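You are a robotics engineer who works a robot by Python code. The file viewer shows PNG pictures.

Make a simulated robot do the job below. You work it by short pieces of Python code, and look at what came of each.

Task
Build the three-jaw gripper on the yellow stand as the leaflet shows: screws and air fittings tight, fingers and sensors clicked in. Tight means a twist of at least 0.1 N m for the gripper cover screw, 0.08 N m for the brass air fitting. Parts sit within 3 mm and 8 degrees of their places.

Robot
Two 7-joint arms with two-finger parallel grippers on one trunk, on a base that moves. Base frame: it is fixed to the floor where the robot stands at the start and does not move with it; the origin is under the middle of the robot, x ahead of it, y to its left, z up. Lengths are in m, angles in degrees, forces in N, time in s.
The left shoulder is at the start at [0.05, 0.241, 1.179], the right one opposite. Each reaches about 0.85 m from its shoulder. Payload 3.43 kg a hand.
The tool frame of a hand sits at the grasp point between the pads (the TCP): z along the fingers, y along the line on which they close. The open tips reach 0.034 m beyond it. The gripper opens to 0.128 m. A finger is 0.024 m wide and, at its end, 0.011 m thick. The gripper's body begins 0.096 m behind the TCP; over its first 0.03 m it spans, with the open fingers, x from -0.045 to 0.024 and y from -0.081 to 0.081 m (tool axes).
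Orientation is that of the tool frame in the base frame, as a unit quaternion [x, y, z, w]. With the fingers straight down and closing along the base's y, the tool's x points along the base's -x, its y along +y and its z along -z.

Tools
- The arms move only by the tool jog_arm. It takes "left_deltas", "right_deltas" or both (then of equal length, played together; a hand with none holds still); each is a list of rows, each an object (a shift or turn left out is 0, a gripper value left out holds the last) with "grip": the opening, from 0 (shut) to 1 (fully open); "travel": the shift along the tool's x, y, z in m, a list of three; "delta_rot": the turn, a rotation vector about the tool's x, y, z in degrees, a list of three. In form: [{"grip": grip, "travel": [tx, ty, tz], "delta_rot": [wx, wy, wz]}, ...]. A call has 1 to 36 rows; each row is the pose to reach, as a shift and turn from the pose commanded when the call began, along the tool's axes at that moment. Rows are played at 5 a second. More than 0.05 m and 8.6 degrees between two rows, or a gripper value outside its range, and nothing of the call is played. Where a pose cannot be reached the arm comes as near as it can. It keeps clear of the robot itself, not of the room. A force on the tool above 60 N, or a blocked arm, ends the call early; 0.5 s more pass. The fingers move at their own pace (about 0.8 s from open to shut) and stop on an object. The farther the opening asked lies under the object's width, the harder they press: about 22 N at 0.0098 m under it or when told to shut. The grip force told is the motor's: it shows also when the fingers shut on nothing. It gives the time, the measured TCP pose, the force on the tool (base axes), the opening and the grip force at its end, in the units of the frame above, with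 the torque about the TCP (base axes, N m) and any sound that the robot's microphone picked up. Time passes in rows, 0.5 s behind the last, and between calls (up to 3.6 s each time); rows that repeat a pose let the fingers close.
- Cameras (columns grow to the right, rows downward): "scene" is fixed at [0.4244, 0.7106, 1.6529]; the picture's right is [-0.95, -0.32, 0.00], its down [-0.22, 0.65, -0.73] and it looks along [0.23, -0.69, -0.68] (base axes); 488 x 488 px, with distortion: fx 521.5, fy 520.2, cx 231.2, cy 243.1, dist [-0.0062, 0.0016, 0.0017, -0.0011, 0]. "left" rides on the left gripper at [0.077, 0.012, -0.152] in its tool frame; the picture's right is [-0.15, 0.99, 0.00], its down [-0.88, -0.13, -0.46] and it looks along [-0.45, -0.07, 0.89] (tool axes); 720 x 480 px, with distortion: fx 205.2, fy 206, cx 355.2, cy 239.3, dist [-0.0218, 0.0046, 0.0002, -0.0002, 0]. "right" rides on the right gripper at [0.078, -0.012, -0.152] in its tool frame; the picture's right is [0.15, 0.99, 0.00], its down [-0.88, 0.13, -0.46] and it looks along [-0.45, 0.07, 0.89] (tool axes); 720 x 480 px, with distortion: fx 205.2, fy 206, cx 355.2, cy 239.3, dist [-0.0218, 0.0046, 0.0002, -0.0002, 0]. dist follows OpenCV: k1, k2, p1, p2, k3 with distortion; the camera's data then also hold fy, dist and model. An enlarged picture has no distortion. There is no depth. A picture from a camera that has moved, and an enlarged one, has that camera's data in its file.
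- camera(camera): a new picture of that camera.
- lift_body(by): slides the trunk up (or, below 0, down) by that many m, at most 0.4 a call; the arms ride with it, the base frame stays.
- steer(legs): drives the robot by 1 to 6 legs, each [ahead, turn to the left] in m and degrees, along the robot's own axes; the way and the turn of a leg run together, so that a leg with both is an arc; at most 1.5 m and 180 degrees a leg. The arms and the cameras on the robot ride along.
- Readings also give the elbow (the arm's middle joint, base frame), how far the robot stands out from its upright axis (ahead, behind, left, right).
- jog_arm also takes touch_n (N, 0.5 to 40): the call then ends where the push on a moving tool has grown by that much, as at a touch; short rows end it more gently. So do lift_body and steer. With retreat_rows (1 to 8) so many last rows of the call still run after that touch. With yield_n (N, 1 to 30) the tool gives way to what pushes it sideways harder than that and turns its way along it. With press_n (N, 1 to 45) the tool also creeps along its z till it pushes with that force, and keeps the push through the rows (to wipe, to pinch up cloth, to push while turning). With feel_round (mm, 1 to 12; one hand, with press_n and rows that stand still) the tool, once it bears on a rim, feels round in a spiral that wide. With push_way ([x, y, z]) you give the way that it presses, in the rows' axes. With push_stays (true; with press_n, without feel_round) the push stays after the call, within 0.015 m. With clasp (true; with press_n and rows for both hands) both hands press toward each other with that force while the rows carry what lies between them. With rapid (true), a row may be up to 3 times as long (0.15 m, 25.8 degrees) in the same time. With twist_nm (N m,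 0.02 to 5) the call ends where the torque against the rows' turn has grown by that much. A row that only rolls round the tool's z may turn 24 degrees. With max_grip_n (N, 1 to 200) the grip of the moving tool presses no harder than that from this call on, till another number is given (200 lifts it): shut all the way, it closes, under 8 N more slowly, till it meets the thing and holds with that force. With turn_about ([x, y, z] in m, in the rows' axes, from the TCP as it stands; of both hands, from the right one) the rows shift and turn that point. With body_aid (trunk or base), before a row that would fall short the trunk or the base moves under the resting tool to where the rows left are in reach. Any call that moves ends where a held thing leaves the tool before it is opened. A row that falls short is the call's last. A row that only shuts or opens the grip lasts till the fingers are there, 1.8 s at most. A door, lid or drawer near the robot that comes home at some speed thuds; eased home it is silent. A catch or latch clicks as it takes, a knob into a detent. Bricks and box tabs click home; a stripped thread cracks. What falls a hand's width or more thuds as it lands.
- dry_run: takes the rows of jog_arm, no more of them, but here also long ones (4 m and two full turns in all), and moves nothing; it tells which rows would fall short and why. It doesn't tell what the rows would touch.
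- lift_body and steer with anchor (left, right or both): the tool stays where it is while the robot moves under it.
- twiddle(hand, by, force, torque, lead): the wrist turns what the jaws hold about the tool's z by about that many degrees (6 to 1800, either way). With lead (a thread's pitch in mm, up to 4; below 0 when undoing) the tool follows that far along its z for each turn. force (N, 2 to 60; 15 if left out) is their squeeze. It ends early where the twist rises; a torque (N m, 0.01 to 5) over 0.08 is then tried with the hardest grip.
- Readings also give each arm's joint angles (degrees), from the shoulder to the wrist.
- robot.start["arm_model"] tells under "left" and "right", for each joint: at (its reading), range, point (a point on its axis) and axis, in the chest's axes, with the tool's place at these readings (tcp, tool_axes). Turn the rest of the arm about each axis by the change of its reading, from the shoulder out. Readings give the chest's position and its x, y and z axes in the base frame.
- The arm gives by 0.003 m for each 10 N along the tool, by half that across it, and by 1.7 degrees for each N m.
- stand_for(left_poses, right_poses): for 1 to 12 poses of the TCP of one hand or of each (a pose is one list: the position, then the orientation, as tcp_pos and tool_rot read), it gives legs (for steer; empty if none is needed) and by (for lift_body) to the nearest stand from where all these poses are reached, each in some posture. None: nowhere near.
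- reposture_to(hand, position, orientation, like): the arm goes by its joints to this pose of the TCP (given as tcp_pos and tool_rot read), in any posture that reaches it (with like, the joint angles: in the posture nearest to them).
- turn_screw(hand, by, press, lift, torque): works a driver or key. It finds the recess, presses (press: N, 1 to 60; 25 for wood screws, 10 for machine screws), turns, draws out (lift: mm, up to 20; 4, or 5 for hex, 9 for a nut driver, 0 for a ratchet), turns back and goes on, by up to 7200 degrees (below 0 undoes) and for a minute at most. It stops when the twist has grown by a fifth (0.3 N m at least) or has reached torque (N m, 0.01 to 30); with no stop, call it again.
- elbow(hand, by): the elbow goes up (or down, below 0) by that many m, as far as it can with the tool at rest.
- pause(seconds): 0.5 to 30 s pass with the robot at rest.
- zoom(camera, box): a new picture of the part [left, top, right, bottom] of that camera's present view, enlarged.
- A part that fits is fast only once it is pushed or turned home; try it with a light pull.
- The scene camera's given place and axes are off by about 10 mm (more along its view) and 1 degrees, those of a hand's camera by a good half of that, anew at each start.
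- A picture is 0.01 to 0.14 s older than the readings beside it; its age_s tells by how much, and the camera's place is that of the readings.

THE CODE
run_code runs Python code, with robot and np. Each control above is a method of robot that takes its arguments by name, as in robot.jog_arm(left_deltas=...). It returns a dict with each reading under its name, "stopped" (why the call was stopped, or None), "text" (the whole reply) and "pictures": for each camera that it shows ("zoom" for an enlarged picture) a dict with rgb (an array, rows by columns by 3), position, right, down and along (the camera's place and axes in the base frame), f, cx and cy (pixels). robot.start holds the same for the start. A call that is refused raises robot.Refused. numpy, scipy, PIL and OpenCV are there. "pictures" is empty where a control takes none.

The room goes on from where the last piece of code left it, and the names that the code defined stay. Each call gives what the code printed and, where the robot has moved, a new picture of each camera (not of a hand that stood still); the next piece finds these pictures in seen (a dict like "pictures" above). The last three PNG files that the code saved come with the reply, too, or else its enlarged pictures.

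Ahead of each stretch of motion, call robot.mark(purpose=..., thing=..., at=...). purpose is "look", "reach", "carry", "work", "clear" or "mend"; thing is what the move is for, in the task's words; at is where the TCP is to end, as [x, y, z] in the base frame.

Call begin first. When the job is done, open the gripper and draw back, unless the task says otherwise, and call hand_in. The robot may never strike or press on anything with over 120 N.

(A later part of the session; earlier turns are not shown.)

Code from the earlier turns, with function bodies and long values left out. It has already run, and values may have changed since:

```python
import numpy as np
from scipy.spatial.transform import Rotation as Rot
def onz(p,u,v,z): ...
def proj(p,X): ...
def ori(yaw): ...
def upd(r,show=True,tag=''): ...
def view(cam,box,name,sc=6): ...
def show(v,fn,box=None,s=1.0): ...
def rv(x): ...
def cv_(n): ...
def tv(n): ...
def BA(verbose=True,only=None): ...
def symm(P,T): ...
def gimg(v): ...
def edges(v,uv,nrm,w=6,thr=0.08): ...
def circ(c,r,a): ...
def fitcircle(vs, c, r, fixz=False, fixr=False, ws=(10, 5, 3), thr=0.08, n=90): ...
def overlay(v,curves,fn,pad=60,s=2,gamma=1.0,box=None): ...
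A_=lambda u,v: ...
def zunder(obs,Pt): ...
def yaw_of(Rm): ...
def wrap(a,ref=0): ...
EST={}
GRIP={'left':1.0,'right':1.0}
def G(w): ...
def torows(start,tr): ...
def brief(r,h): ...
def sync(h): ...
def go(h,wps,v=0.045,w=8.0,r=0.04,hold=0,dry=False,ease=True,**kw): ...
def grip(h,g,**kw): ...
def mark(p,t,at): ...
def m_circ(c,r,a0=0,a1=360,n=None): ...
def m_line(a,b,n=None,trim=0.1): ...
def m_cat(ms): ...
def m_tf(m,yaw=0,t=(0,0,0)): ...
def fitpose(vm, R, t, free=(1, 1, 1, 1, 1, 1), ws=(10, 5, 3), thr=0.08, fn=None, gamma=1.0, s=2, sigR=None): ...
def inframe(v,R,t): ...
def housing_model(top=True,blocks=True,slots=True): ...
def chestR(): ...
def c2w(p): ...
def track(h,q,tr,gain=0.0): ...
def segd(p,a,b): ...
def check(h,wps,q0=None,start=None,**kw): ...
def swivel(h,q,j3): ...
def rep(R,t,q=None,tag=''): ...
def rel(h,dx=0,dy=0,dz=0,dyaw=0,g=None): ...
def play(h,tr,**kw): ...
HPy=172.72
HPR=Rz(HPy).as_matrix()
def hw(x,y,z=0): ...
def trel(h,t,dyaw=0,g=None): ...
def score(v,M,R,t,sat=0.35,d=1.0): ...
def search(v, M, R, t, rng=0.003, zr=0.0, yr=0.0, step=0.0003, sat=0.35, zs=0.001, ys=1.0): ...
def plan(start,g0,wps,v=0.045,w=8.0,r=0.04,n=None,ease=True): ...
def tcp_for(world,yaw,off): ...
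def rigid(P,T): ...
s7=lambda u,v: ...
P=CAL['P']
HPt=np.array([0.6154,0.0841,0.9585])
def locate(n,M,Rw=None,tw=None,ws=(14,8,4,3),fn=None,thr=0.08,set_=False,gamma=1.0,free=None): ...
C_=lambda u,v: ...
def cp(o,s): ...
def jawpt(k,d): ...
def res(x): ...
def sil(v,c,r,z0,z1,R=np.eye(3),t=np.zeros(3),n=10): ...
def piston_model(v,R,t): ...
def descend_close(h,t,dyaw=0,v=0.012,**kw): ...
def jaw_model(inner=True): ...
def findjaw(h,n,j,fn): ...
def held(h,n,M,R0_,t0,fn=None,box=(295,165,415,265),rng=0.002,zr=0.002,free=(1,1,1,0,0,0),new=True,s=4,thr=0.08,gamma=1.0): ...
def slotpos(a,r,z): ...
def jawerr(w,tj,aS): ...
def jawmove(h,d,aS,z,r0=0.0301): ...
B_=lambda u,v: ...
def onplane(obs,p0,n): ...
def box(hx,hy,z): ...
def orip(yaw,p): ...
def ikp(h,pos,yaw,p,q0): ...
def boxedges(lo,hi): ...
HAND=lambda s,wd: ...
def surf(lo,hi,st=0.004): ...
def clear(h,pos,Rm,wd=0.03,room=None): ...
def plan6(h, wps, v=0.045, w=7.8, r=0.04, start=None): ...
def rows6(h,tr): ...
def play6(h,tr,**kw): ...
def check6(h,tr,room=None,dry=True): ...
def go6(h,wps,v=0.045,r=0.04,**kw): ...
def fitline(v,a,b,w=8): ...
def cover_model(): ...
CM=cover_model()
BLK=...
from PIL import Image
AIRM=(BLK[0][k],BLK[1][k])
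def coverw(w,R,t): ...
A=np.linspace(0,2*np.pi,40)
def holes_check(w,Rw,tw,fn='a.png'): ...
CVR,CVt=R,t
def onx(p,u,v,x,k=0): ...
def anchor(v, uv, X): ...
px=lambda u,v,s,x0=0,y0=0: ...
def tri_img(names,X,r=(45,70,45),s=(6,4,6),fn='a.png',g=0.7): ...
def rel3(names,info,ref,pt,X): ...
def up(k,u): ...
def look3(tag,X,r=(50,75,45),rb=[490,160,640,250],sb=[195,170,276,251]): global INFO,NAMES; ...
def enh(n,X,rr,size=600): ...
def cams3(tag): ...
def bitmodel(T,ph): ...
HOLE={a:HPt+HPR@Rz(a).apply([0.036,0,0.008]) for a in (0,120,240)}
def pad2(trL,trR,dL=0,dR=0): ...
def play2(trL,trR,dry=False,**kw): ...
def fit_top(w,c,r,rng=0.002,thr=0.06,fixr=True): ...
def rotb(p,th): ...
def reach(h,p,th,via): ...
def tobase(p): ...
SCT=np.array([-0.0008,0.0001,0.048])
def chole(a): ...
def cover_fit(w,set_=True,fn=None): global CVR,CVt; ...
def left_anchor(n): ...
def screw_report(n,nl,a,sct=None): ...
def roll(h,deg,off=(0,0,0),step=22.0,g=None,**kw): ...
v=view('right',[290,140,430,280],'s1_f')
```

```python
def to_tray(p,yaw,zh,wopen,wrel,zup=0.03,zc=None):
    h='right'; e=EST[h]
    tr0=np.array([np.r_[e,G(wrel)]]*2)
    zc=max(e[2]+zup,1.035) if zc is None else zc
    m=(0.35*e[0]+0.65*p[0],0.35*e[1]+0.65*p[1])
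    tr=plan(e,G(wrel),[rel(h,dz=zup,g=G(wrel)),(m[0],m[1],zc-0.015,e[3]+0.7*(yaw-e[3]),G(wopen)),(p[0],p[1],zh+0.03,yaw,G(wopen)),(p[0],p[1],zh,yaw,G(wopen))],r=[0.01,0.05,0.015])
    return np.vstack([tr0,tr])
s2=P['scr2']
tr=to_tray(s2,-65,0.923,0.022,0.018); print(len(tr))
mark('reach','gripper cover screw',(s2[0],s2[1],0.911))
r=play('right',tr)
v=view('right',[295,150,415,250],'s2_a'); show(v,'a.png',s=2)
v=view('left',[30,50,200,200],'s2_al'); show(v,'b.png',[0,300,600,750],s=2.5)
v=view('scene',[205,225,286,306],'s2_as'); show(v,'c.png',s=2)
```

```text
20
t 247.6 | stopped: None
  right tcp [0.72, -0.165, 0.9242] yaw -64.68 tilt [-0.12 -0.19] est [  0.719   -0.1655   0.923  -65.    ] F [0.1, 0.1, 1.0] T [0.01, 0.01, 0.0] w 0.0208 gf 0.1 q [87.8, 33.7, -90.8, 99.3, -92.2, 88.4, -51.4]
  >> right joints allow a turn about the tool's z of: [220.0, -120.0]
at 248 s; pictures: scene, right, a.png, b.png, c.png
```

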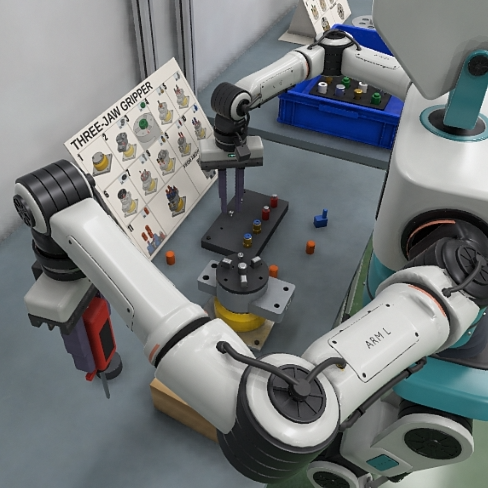

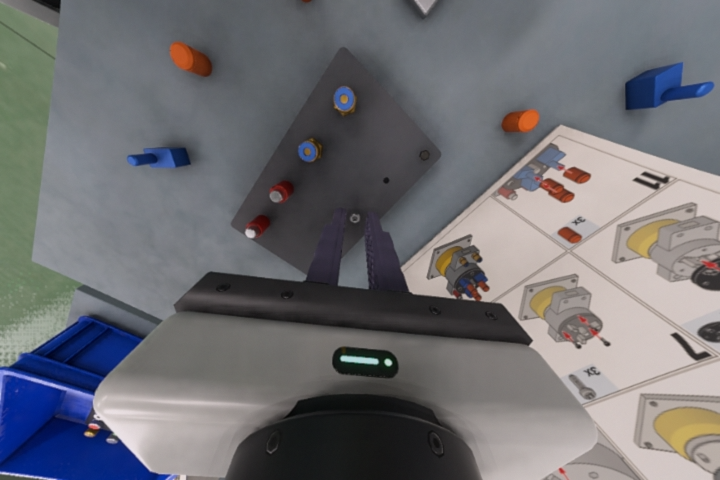

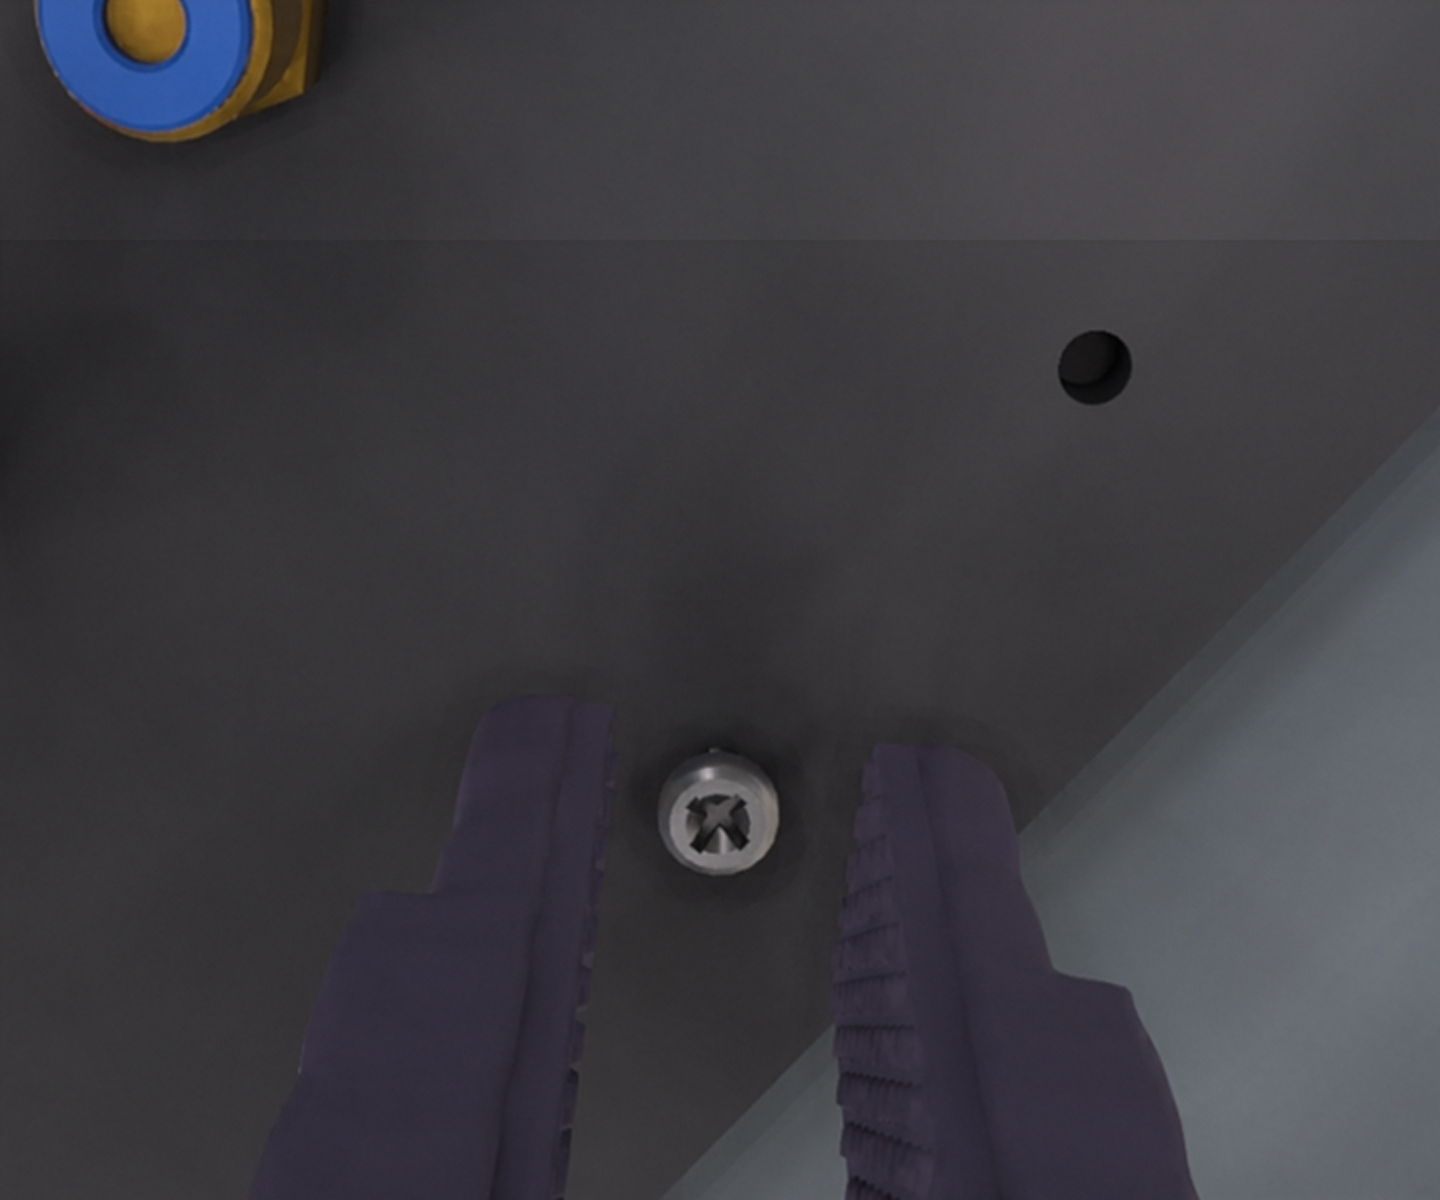

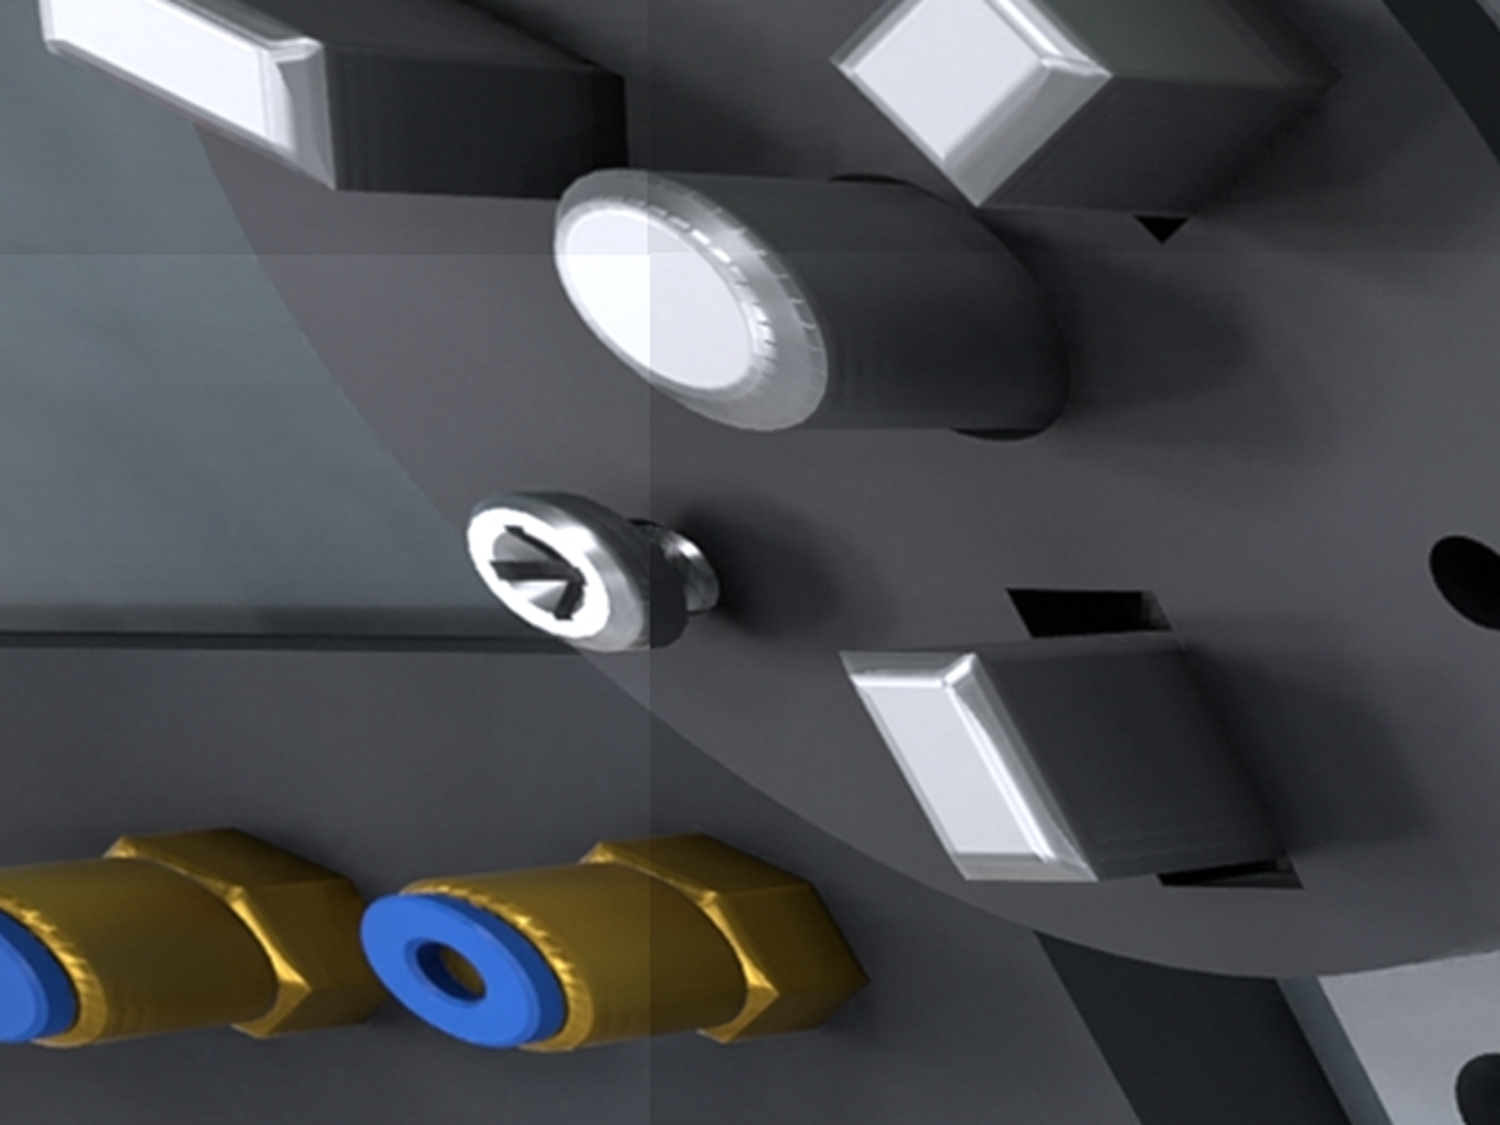

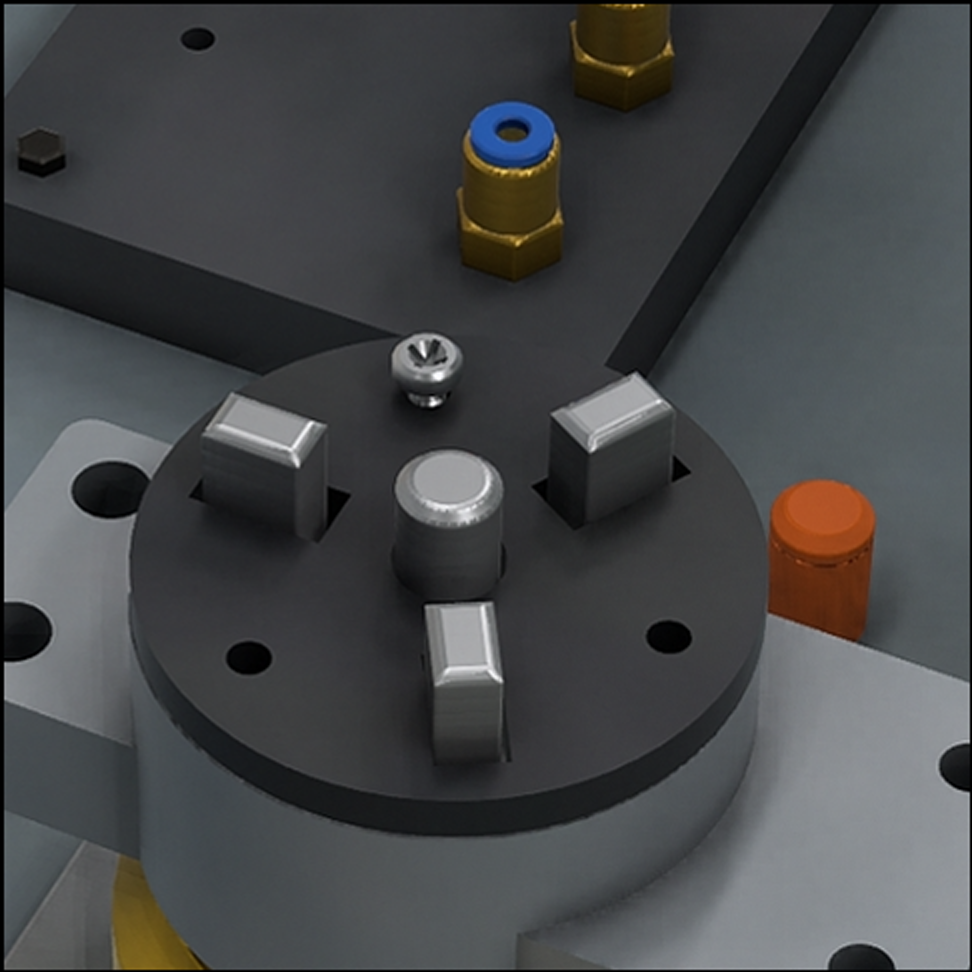

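```python
w=cv_('s2_a'); wt=tv('s2_a'); zt=w['pt'][2]-0.882
c=onz(wt,*px(717.5,822,2),zt); print(w['pt'],c)
EST['right'][:3]=w['pt']
r=descend_close('right',(c[0],c[1],c[2]-0.0290),v=0.006)
v=view('right',[315,180,395,250],'s2_b'); show(v,'a.png',s=3); print(cv_('s2_b')['pt'])
```

```text
[ 0.7198 -0.1641  0.9241] [-0.0008 -0.0008  0.0421]
t 249.1 | stopped: None
  right tcp [0.7203, -0.1665, 0.9099] yaw -64.68 tilt [-0.22 -0.13] est [  0.7194  -0.1652   0.911  -65.    ] F [-1.2, 0.4, 0.7] T [-0.02, -0.01, -0.02] w 0.0098 gf 22.2 q [86.5, 33.5, -91.5, 98.7, -93.5, 87.2, -51.6]
  >> right joints allow a turn about the tool's z of: [220.0, -120.0]
[ 0.7203 -0.1657  0.9096]
at 249 s; pictures: scene, right, a.png
```

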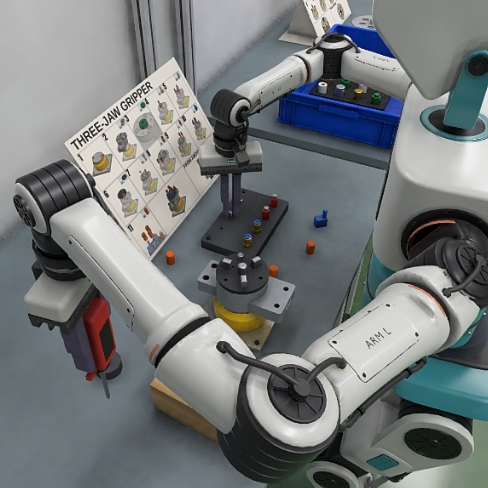

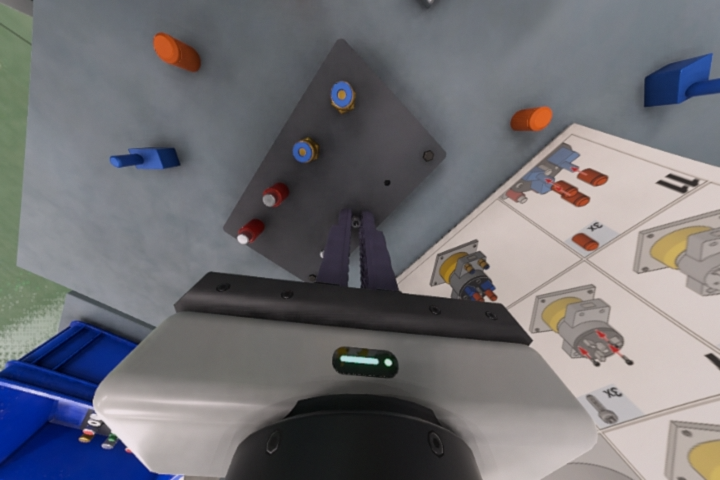

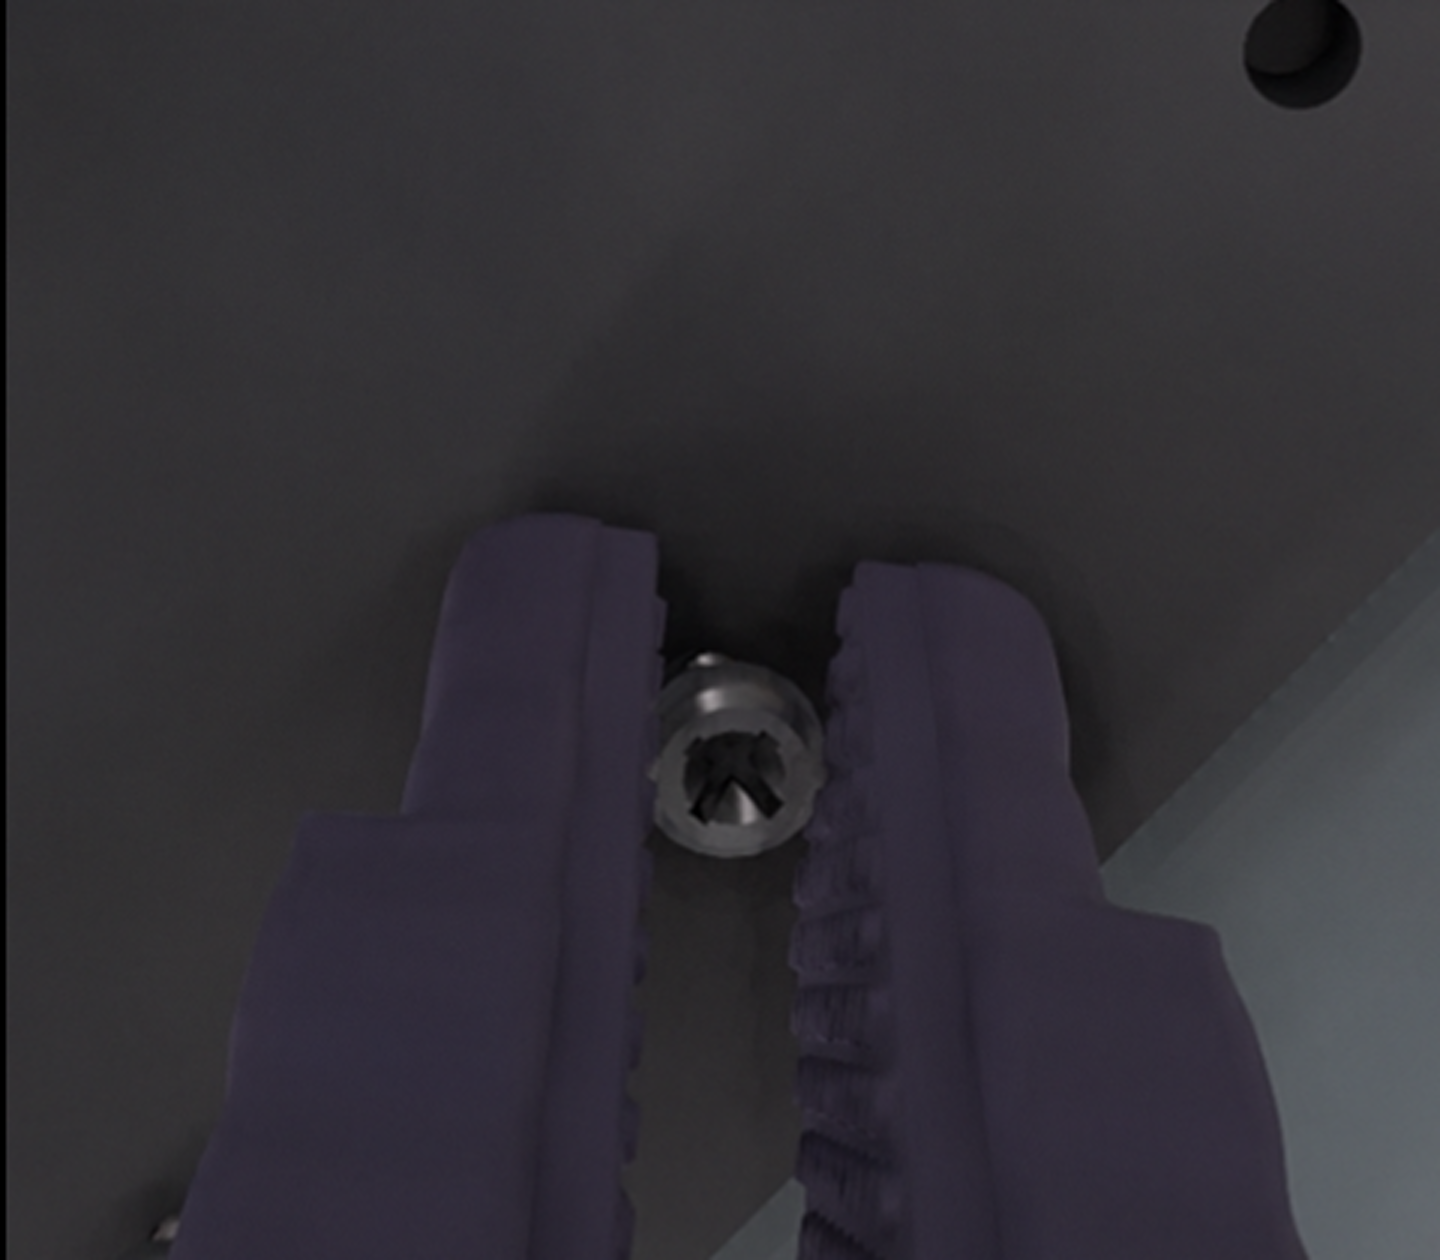

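```python
EST['right'][:3]=cv_('s2_b')['pt']
yw=-8.0; T=tcp_for(HOLE[240]+[0,-0.0003,0.006],yw,SCT)
mark('carry','gripper cover screw',(T[0],T[1],1.004))
e=EST['right']
up=np.array([[e[0],e[1],e[2]+d,e[3],0.0] for d in (0.004,0.012)])
rest=plan(up[-1][:4],0.0,[(e[0],e[1],0.975,e[3]),(0.695,0.03,1.047,-25),(T[0],T[1],1.047,yw),T],v=0.04,r=[0.03,0.05,0.012])
r=play('right',np.vstack([up,rest]))
v=view('right',[260,100,420,270],'s2_d'); show(v,'b.png',[480,600,720,840],s=6)
v=view('left',[30,50,200,200],'s2_dl')
w,tip=screw_report('s2_d','s2_dl',240)
```

```text
t 252.7 | stopped: None
  right tcp [0.6338, 0.1113, 1.0195] yaw -7.68 tilt [0.24 0.1 ] est [ 0.6364  0.1125  1.0205 -8.    ] F [0.0, 0.7, 0.1] T [-0.01, 0.01, 0.01] w 0.0098 gf 22.3 q [98.4, -12.1, -84.3, 76.9, -83.1, 95.6, -84.1]
  >> right joints allow a turn about the tool's z of: [260.0, -80.0]
located right [ 0.634   0.1117  1.0185 -7.5092] tilt [ 0.2  -0.01] vs est [-2.45 -0.74 -2.04  0.49] vs reading [-0.05 -0.66 -1.03] (0.14, 90, 108)
cover offset [-0.03 -0.68  8.  ] yaw -0.15 (0.46, 205, 348)
tip - cover hole [-2.32 -0.31  3.9 ] tip - thread [-2.28 -1.04 11.96]
at 253 s; pictures: scene, right, b.png, a.png
```

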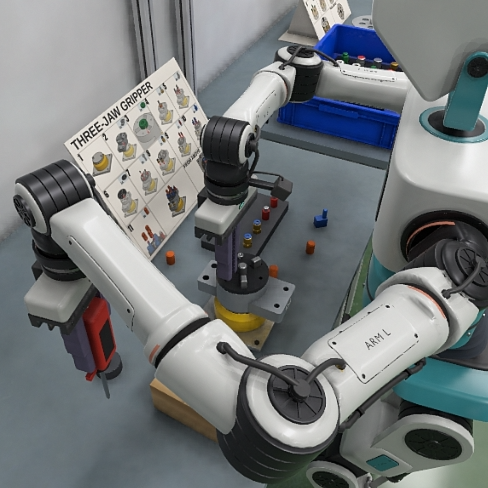

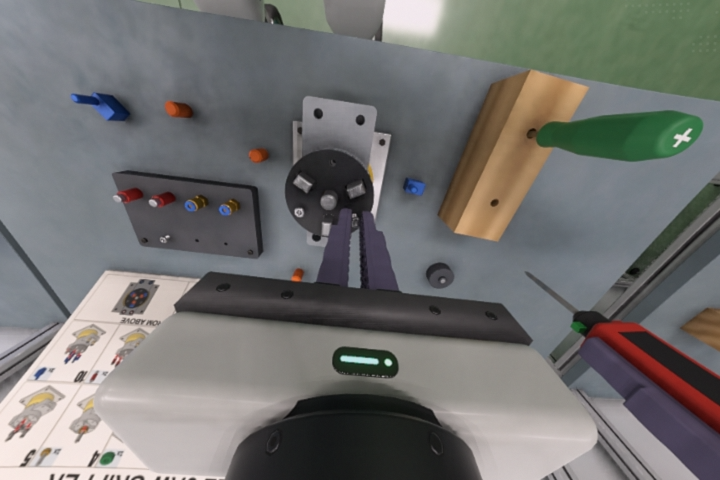

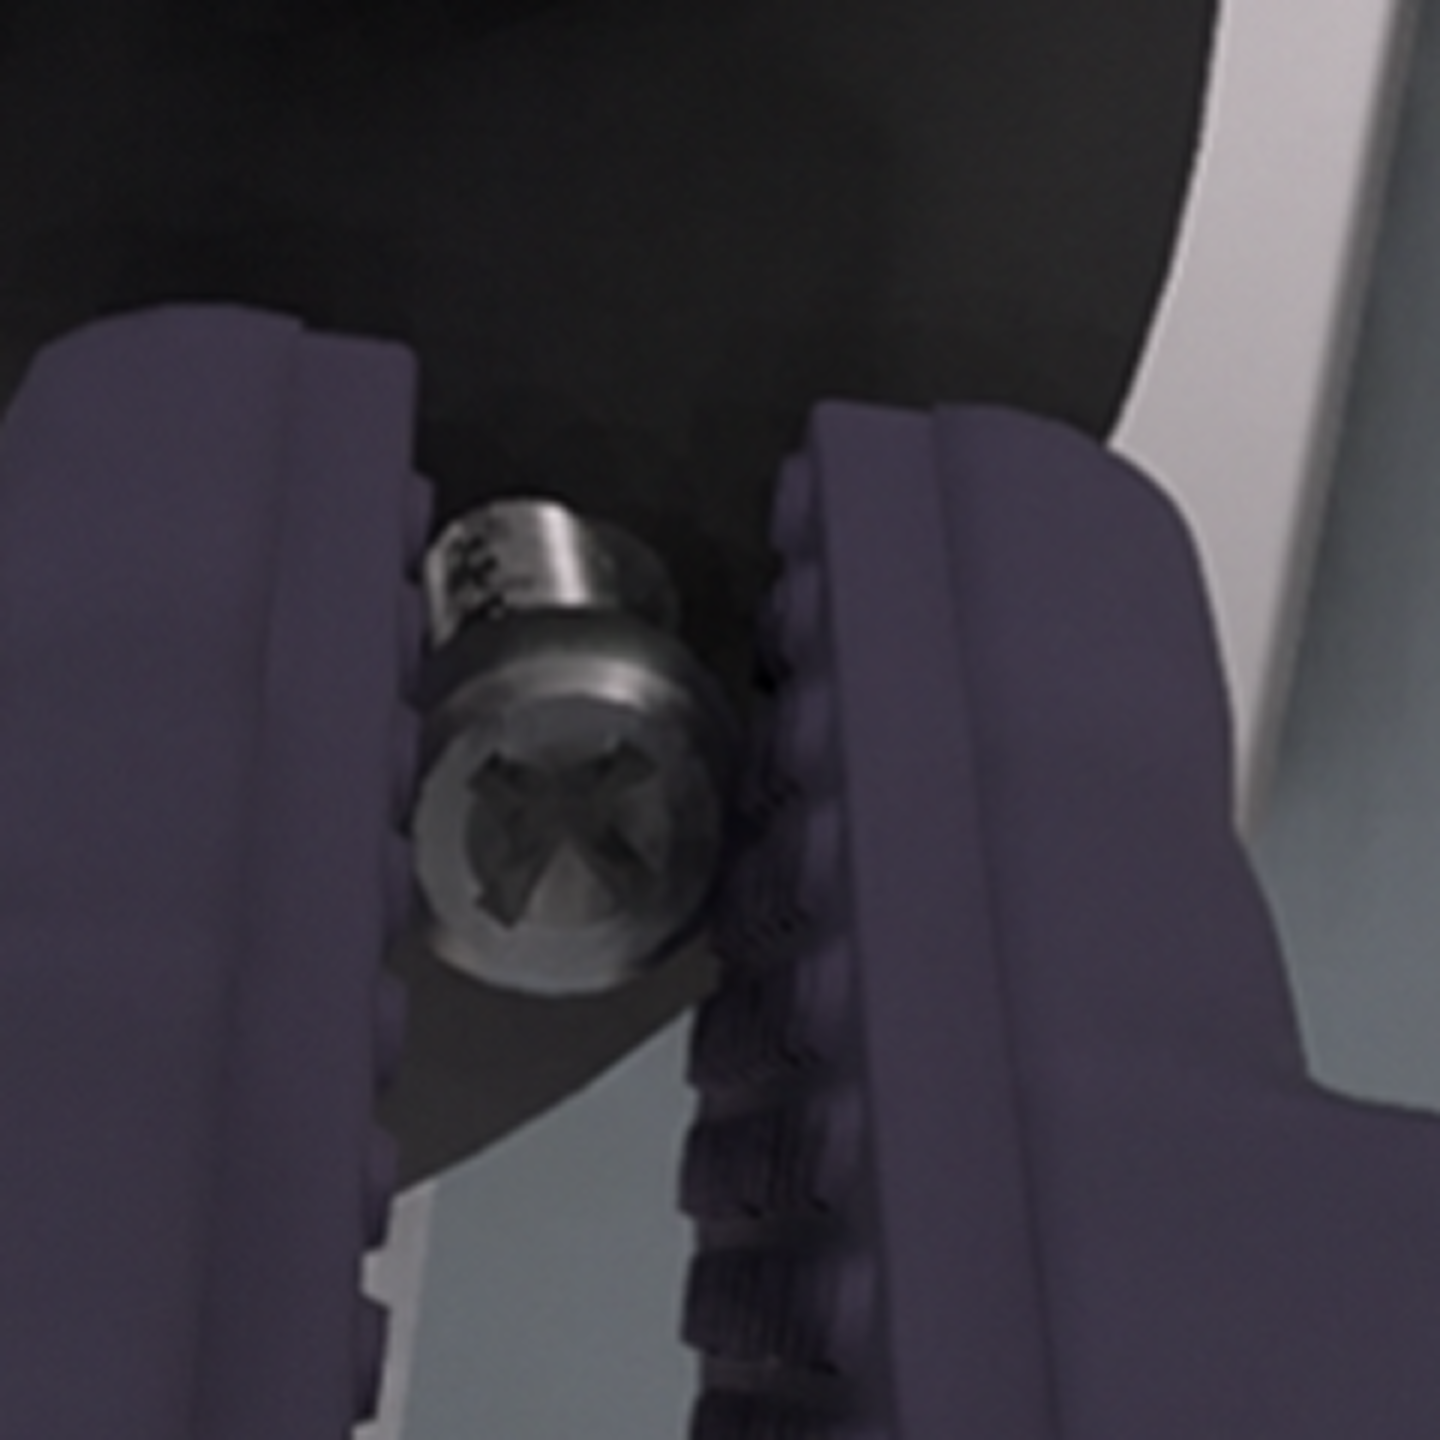

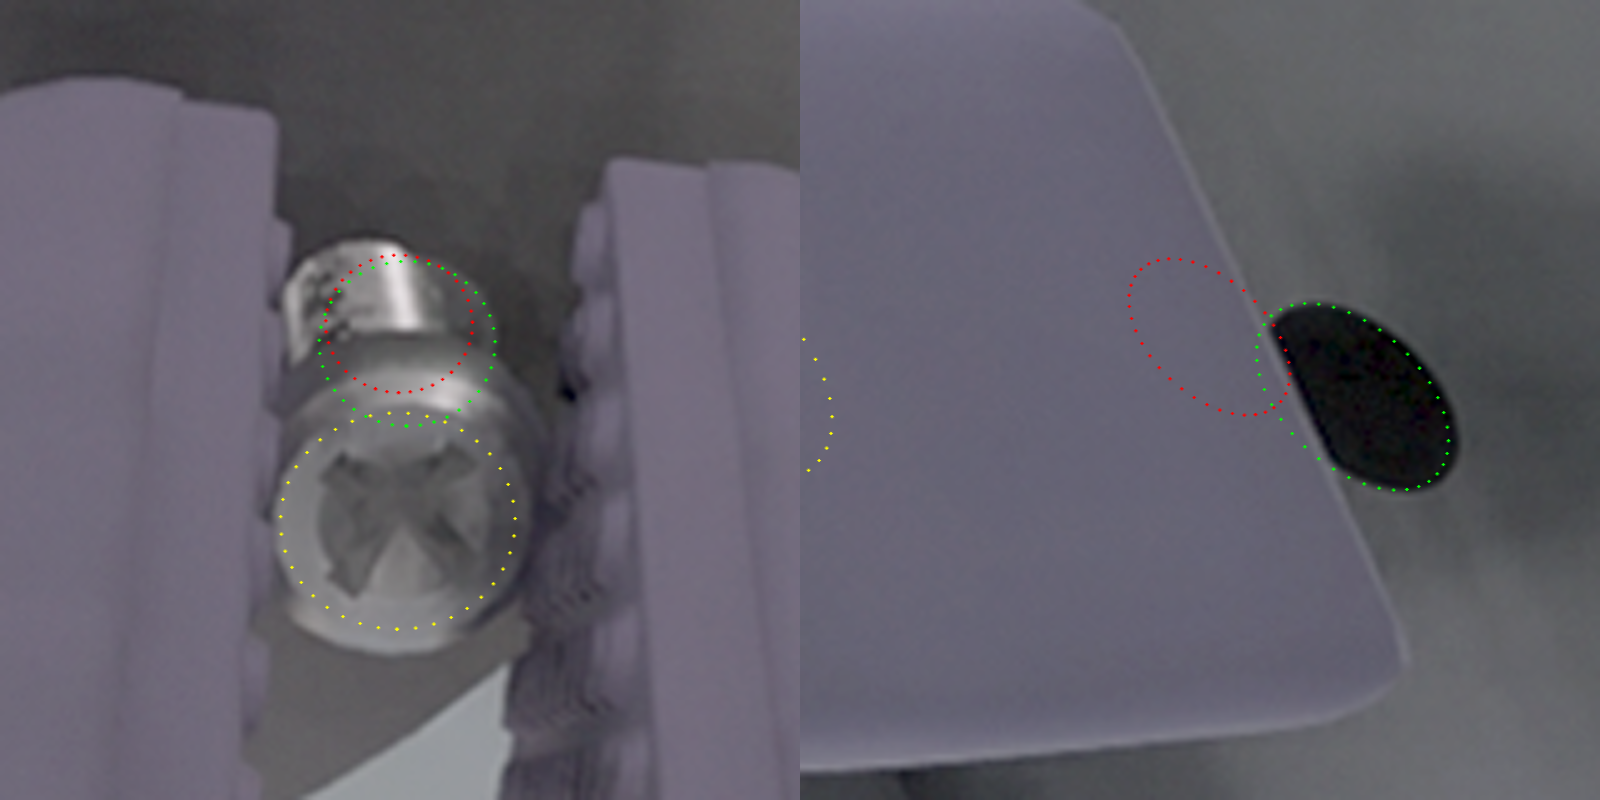

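```python
SC2=np.array([0.0003,-0.0015,0.0462])
tip=w['pt']+w['Rt']@SC2; aim=(chole(240)+HOLE[240])/2; d=aim-tip; print(d*1000)
r=go('right',[rel('right',d[0],d[1],d[2]+0.0012)],v=0.003)
v=view('right',[260,100,420,270],'s2_e')
w,tip=screw_report('s2_e',None,240,SC2)
```

```text
[ 3.6058  2.1179 -5.7246]
t 253.6 | stopped: None
  right tcp [0.6379, 0.1139, 1.0145] yaw -7.68 tilt [0.24 0.1 ] est [ 0.6376  0.1138  1.0139 -7.5092] F [-0.4, 0.1, 0.5] T [0.01, -0.03, -0.02] w 0.0098 gf 21.8 q [97.9, -12.6, -84.7, 75.9, -83.5, 95.2, -84.7]
  >> right joints allow a turn about the tool's z of: [260.0, -80.0]
located right [ 0.6366  0.1139  1.0138 -7.5671] tilt [0.2  0.07] vs est [-0.97  0.06 -0.14 -0.06] vs reading [-0.92 -0.57 -0.65] (0.15, 77, 108)
cover offset [-0.02 -0.72  8.  ] yaw -0.21 (0.42, 218, 348)
tip - cover hole [-1.03  0.55  1.03] tip - thread [-0.95 -0.25  9.09]
at 254 s; pictures: scene, right, a.png
```

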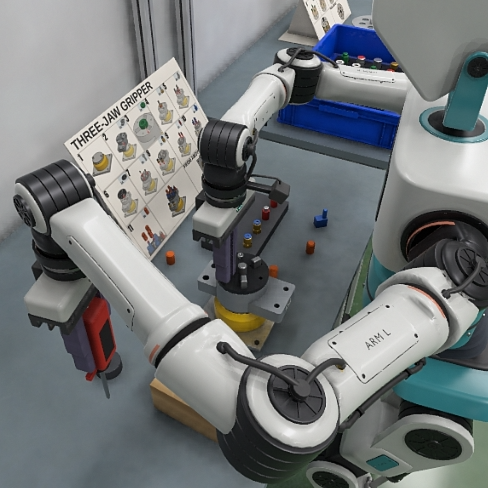

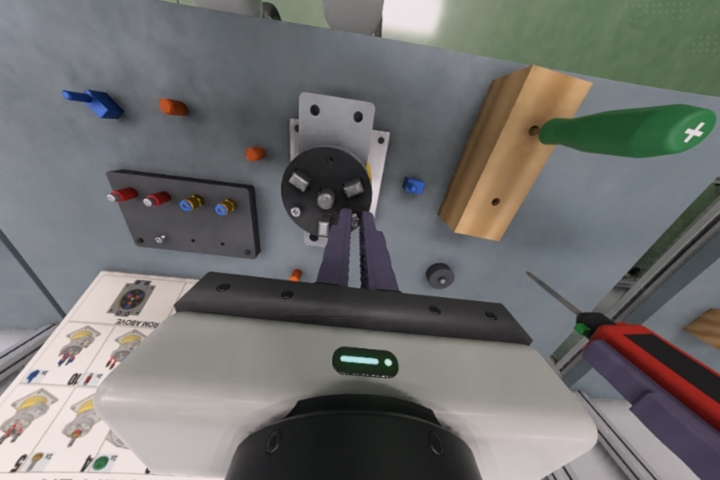

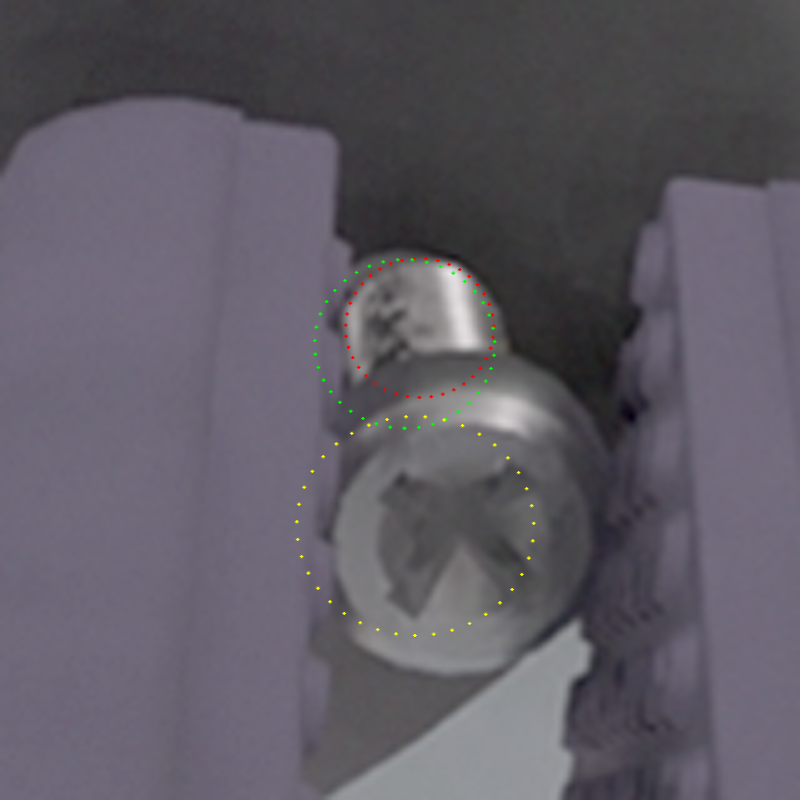

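```python
r=go('right',[rel('right',0.001,-0.0003,-0.0009),rel('right',0.001,-0.0007,-0.0135)],v=0.0014,r=0.0003,touch_n=3)
v=view('right',[260,100,420,270],'s2_f')
w,tip=screw_report('s2_f',None,240,SC2)
```

```text
t 256.0 | stopped: stopped in row 9 (right hand): the force on the tool changed by as much as was asked; the commanded pose now lies on the row's line, as far along as the tool got
  right tcp [0.6402, 0.115, 1.0074] yaw -7.68 tilt [0.24 0.1 ] est [ 0.6376  0.1134  1.0075 -7.5671] F [-0.7, -0.2, 0.5] T [0.02, -0.01, 0.03] w 0.0098 gf 22.0 q [97.2, -12.7, -85.4, 75.7, -84.1, 94.5, -85.0]
  >> right joints allow a turn about the tool's z of: [260.0, -80.0]
  >> stopped in row 9 (right hand): the force on the tool changed by as much as was asked; the commanded pose now lies on the row's line, as far along as the tool got
located right [ 0.6385  0.1148  1.006  -7.5559] tilt [0.28 0.13] vs est [ 0.88  1.34 -1.41  0.01] vs reading [-1.48 -1.11 -0.8 ] (0.13, 78, 108)
cover offset [0.84 0.33 8.  ] yaw 0.04 (0.5, 215, 348)
tip - cover hole [ 0.18  0.32 -6.73] tip - thread [1.   0.66 1.34]
at 256 s; pictures: scene, right, a.png
```

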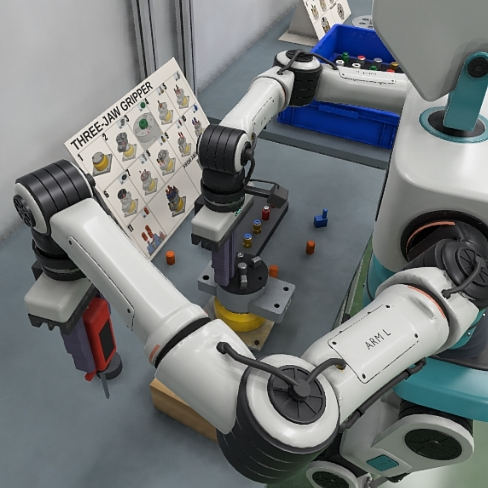

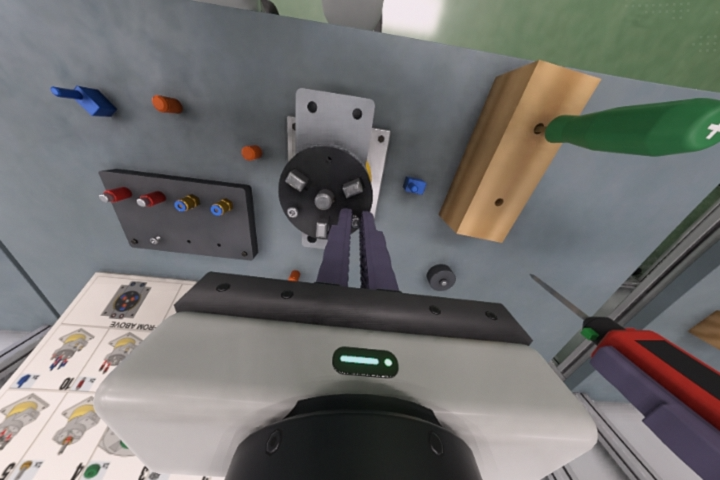

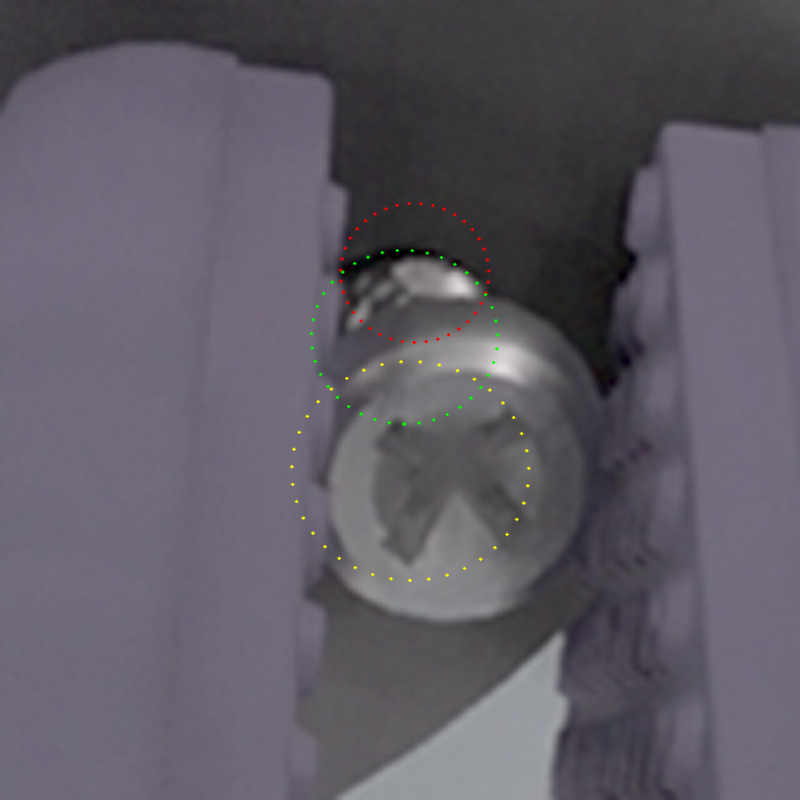

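```python
r=go('right',[rel('right',-0.0010,-0.0011,0.0001),rel('right',-0.0011,-0.0013,-0.006)],v=0.0011,r=0.0003,touch_n=3.5)
v=view('right',[260,100,420,270],'s2_g')
w,tip=screw_report('s2_g',None,240,SC2)
```

```text
t 257.9 | stopped: stopped in row 7 (right hand): the force on the tool changed by as much as was asked; the commanded pose now lies on the row's line, as far along as the tool got
  right tcp [0.6372, 0.1138, 1.0044] yaw -7.68 tilt [0.24 0.1 ] est [ 0.6374  0.1136  1.0044 -7.5559] F [-0.2, 0.2, 0.0] T [0.0, -0.02, 0.02] w 0.0098 gf 21.6 q [97.0, -12.3, -85.7, 76.5, -84.3, 94.3, -84.5]
  >> right joints allow a turn about the tool's z of: [260.0, -80.0]
  >> stopped in row 7 (right hand): the force on the tool changed by as much as was asked; the commanded pose now lies on the row's line, as far along as the tool got
located right [ 0.6369  0.1127  1.003  -7.7281] tilt [0.33 0.07] vs est [-0.57 -0.87 -1.36 -0.17] vs reading [-0.3  -1.5  -1.24] (0.12, 78, 108)
cover offset [ 0.41 -0.06  8.  ] yaw 0.08 (0.5, 184, 348)
tip - cover hole [-0.94 -1.38 -9.72] tip - thread [-0.56 -1.41 -1.66]
at 258 s; pictures: scene, right, a.png
```

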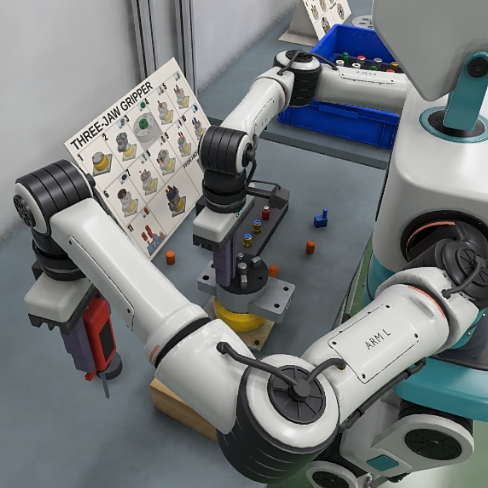

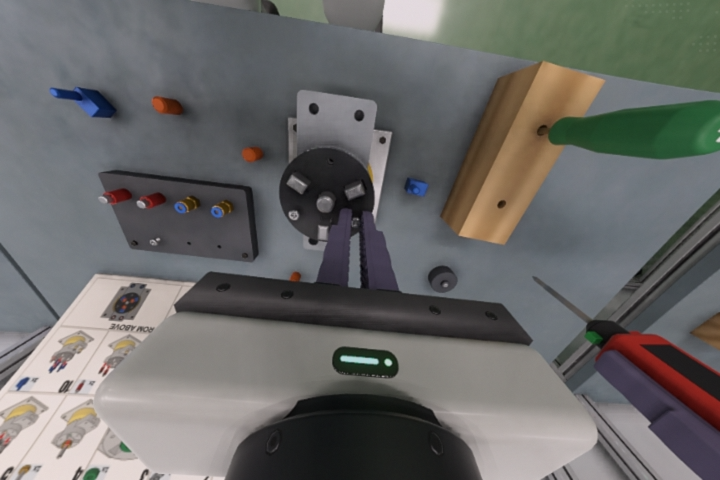

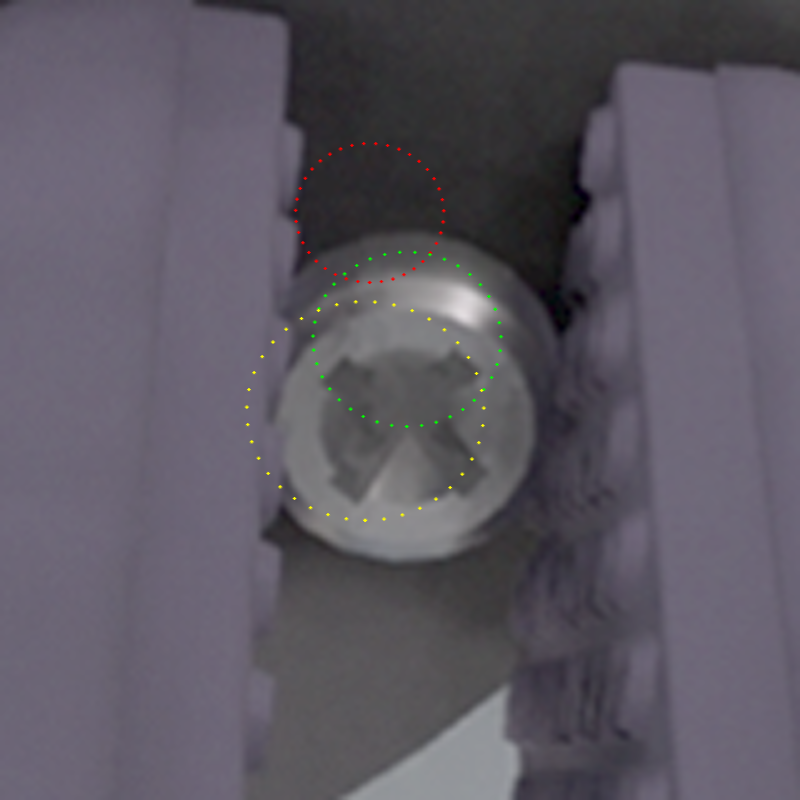

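```python
mark('work','gripper cover screw',(0.6372,0.1127,1.003))
r=roll('right',154,(-0.0004,0.0001,0),press_n=3,twist_nm=0.15)
v=view('right',[290,140,430,280],'s2_h'); show(v,'a.png',s=1.5)
s3=P['scr3']
tr=to_tray(s3,-65,0.923,0.022,0.018); print(len(tr)); print(tr[:,:4].round(3))
```

```text
t 259.8 | stopped: None
  right tcp [0.6369, 0.1139, 1.0039] yaw -161.70 tilt [-0.21 -0.15] est [   0.6376    0.113     1.0039 -161.6974] F [-3.6, 0.6, 2.7] T [0.08, 0.09, 0.01] w 0.0099 gf 22.5 q [101.9, -12.4, -91.1, 76.0, -77.8, 89.5, 68.4]
  >> right joints allow a turn about the tool's z of: [110.0, -240.0]
20
[[   0.638    0.113    1.004 -161.697]
 [   0.638    0.113    1.004 -161.697]
 [   0.638    0.113    1.019 -161.697]
 [   0.64     0.101    1.033 -157.775]
 [   0.646    0.076    1.031 -150.009]
 [   0.652    0.052    1.03  -142.243]
 [   0.657    0.027    1.028 -134.477]
 [   0.663    0.003    1.027 -126.711]
 [   0.668   -0.022    1.025 -118.945]
 [   0.674   -0.046    1.024 -111.179]
 [   0.68    -0.071    1.021 -103.413]
 [   0.686   -0.097    1.015  -95.647]
 [   0.692   -0.125    1.004  -87.881]
 [   0.699   -0.155    0.988  -80.115]
 [   0.706   -0.186    0.97   -72.349]
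 [   0.711   -0.208    0.957  -66.913]
 [   0.713   -0.215    0.939  -65.009]
 [   0.713   -0.215    0.929  -65.   ]
 [   0.713   -0.215    0.924  -65.   ]
 [   0.713   -0.215    0.923  -65.   ]]
at 260 s; pictures: scene, right, a.png
```

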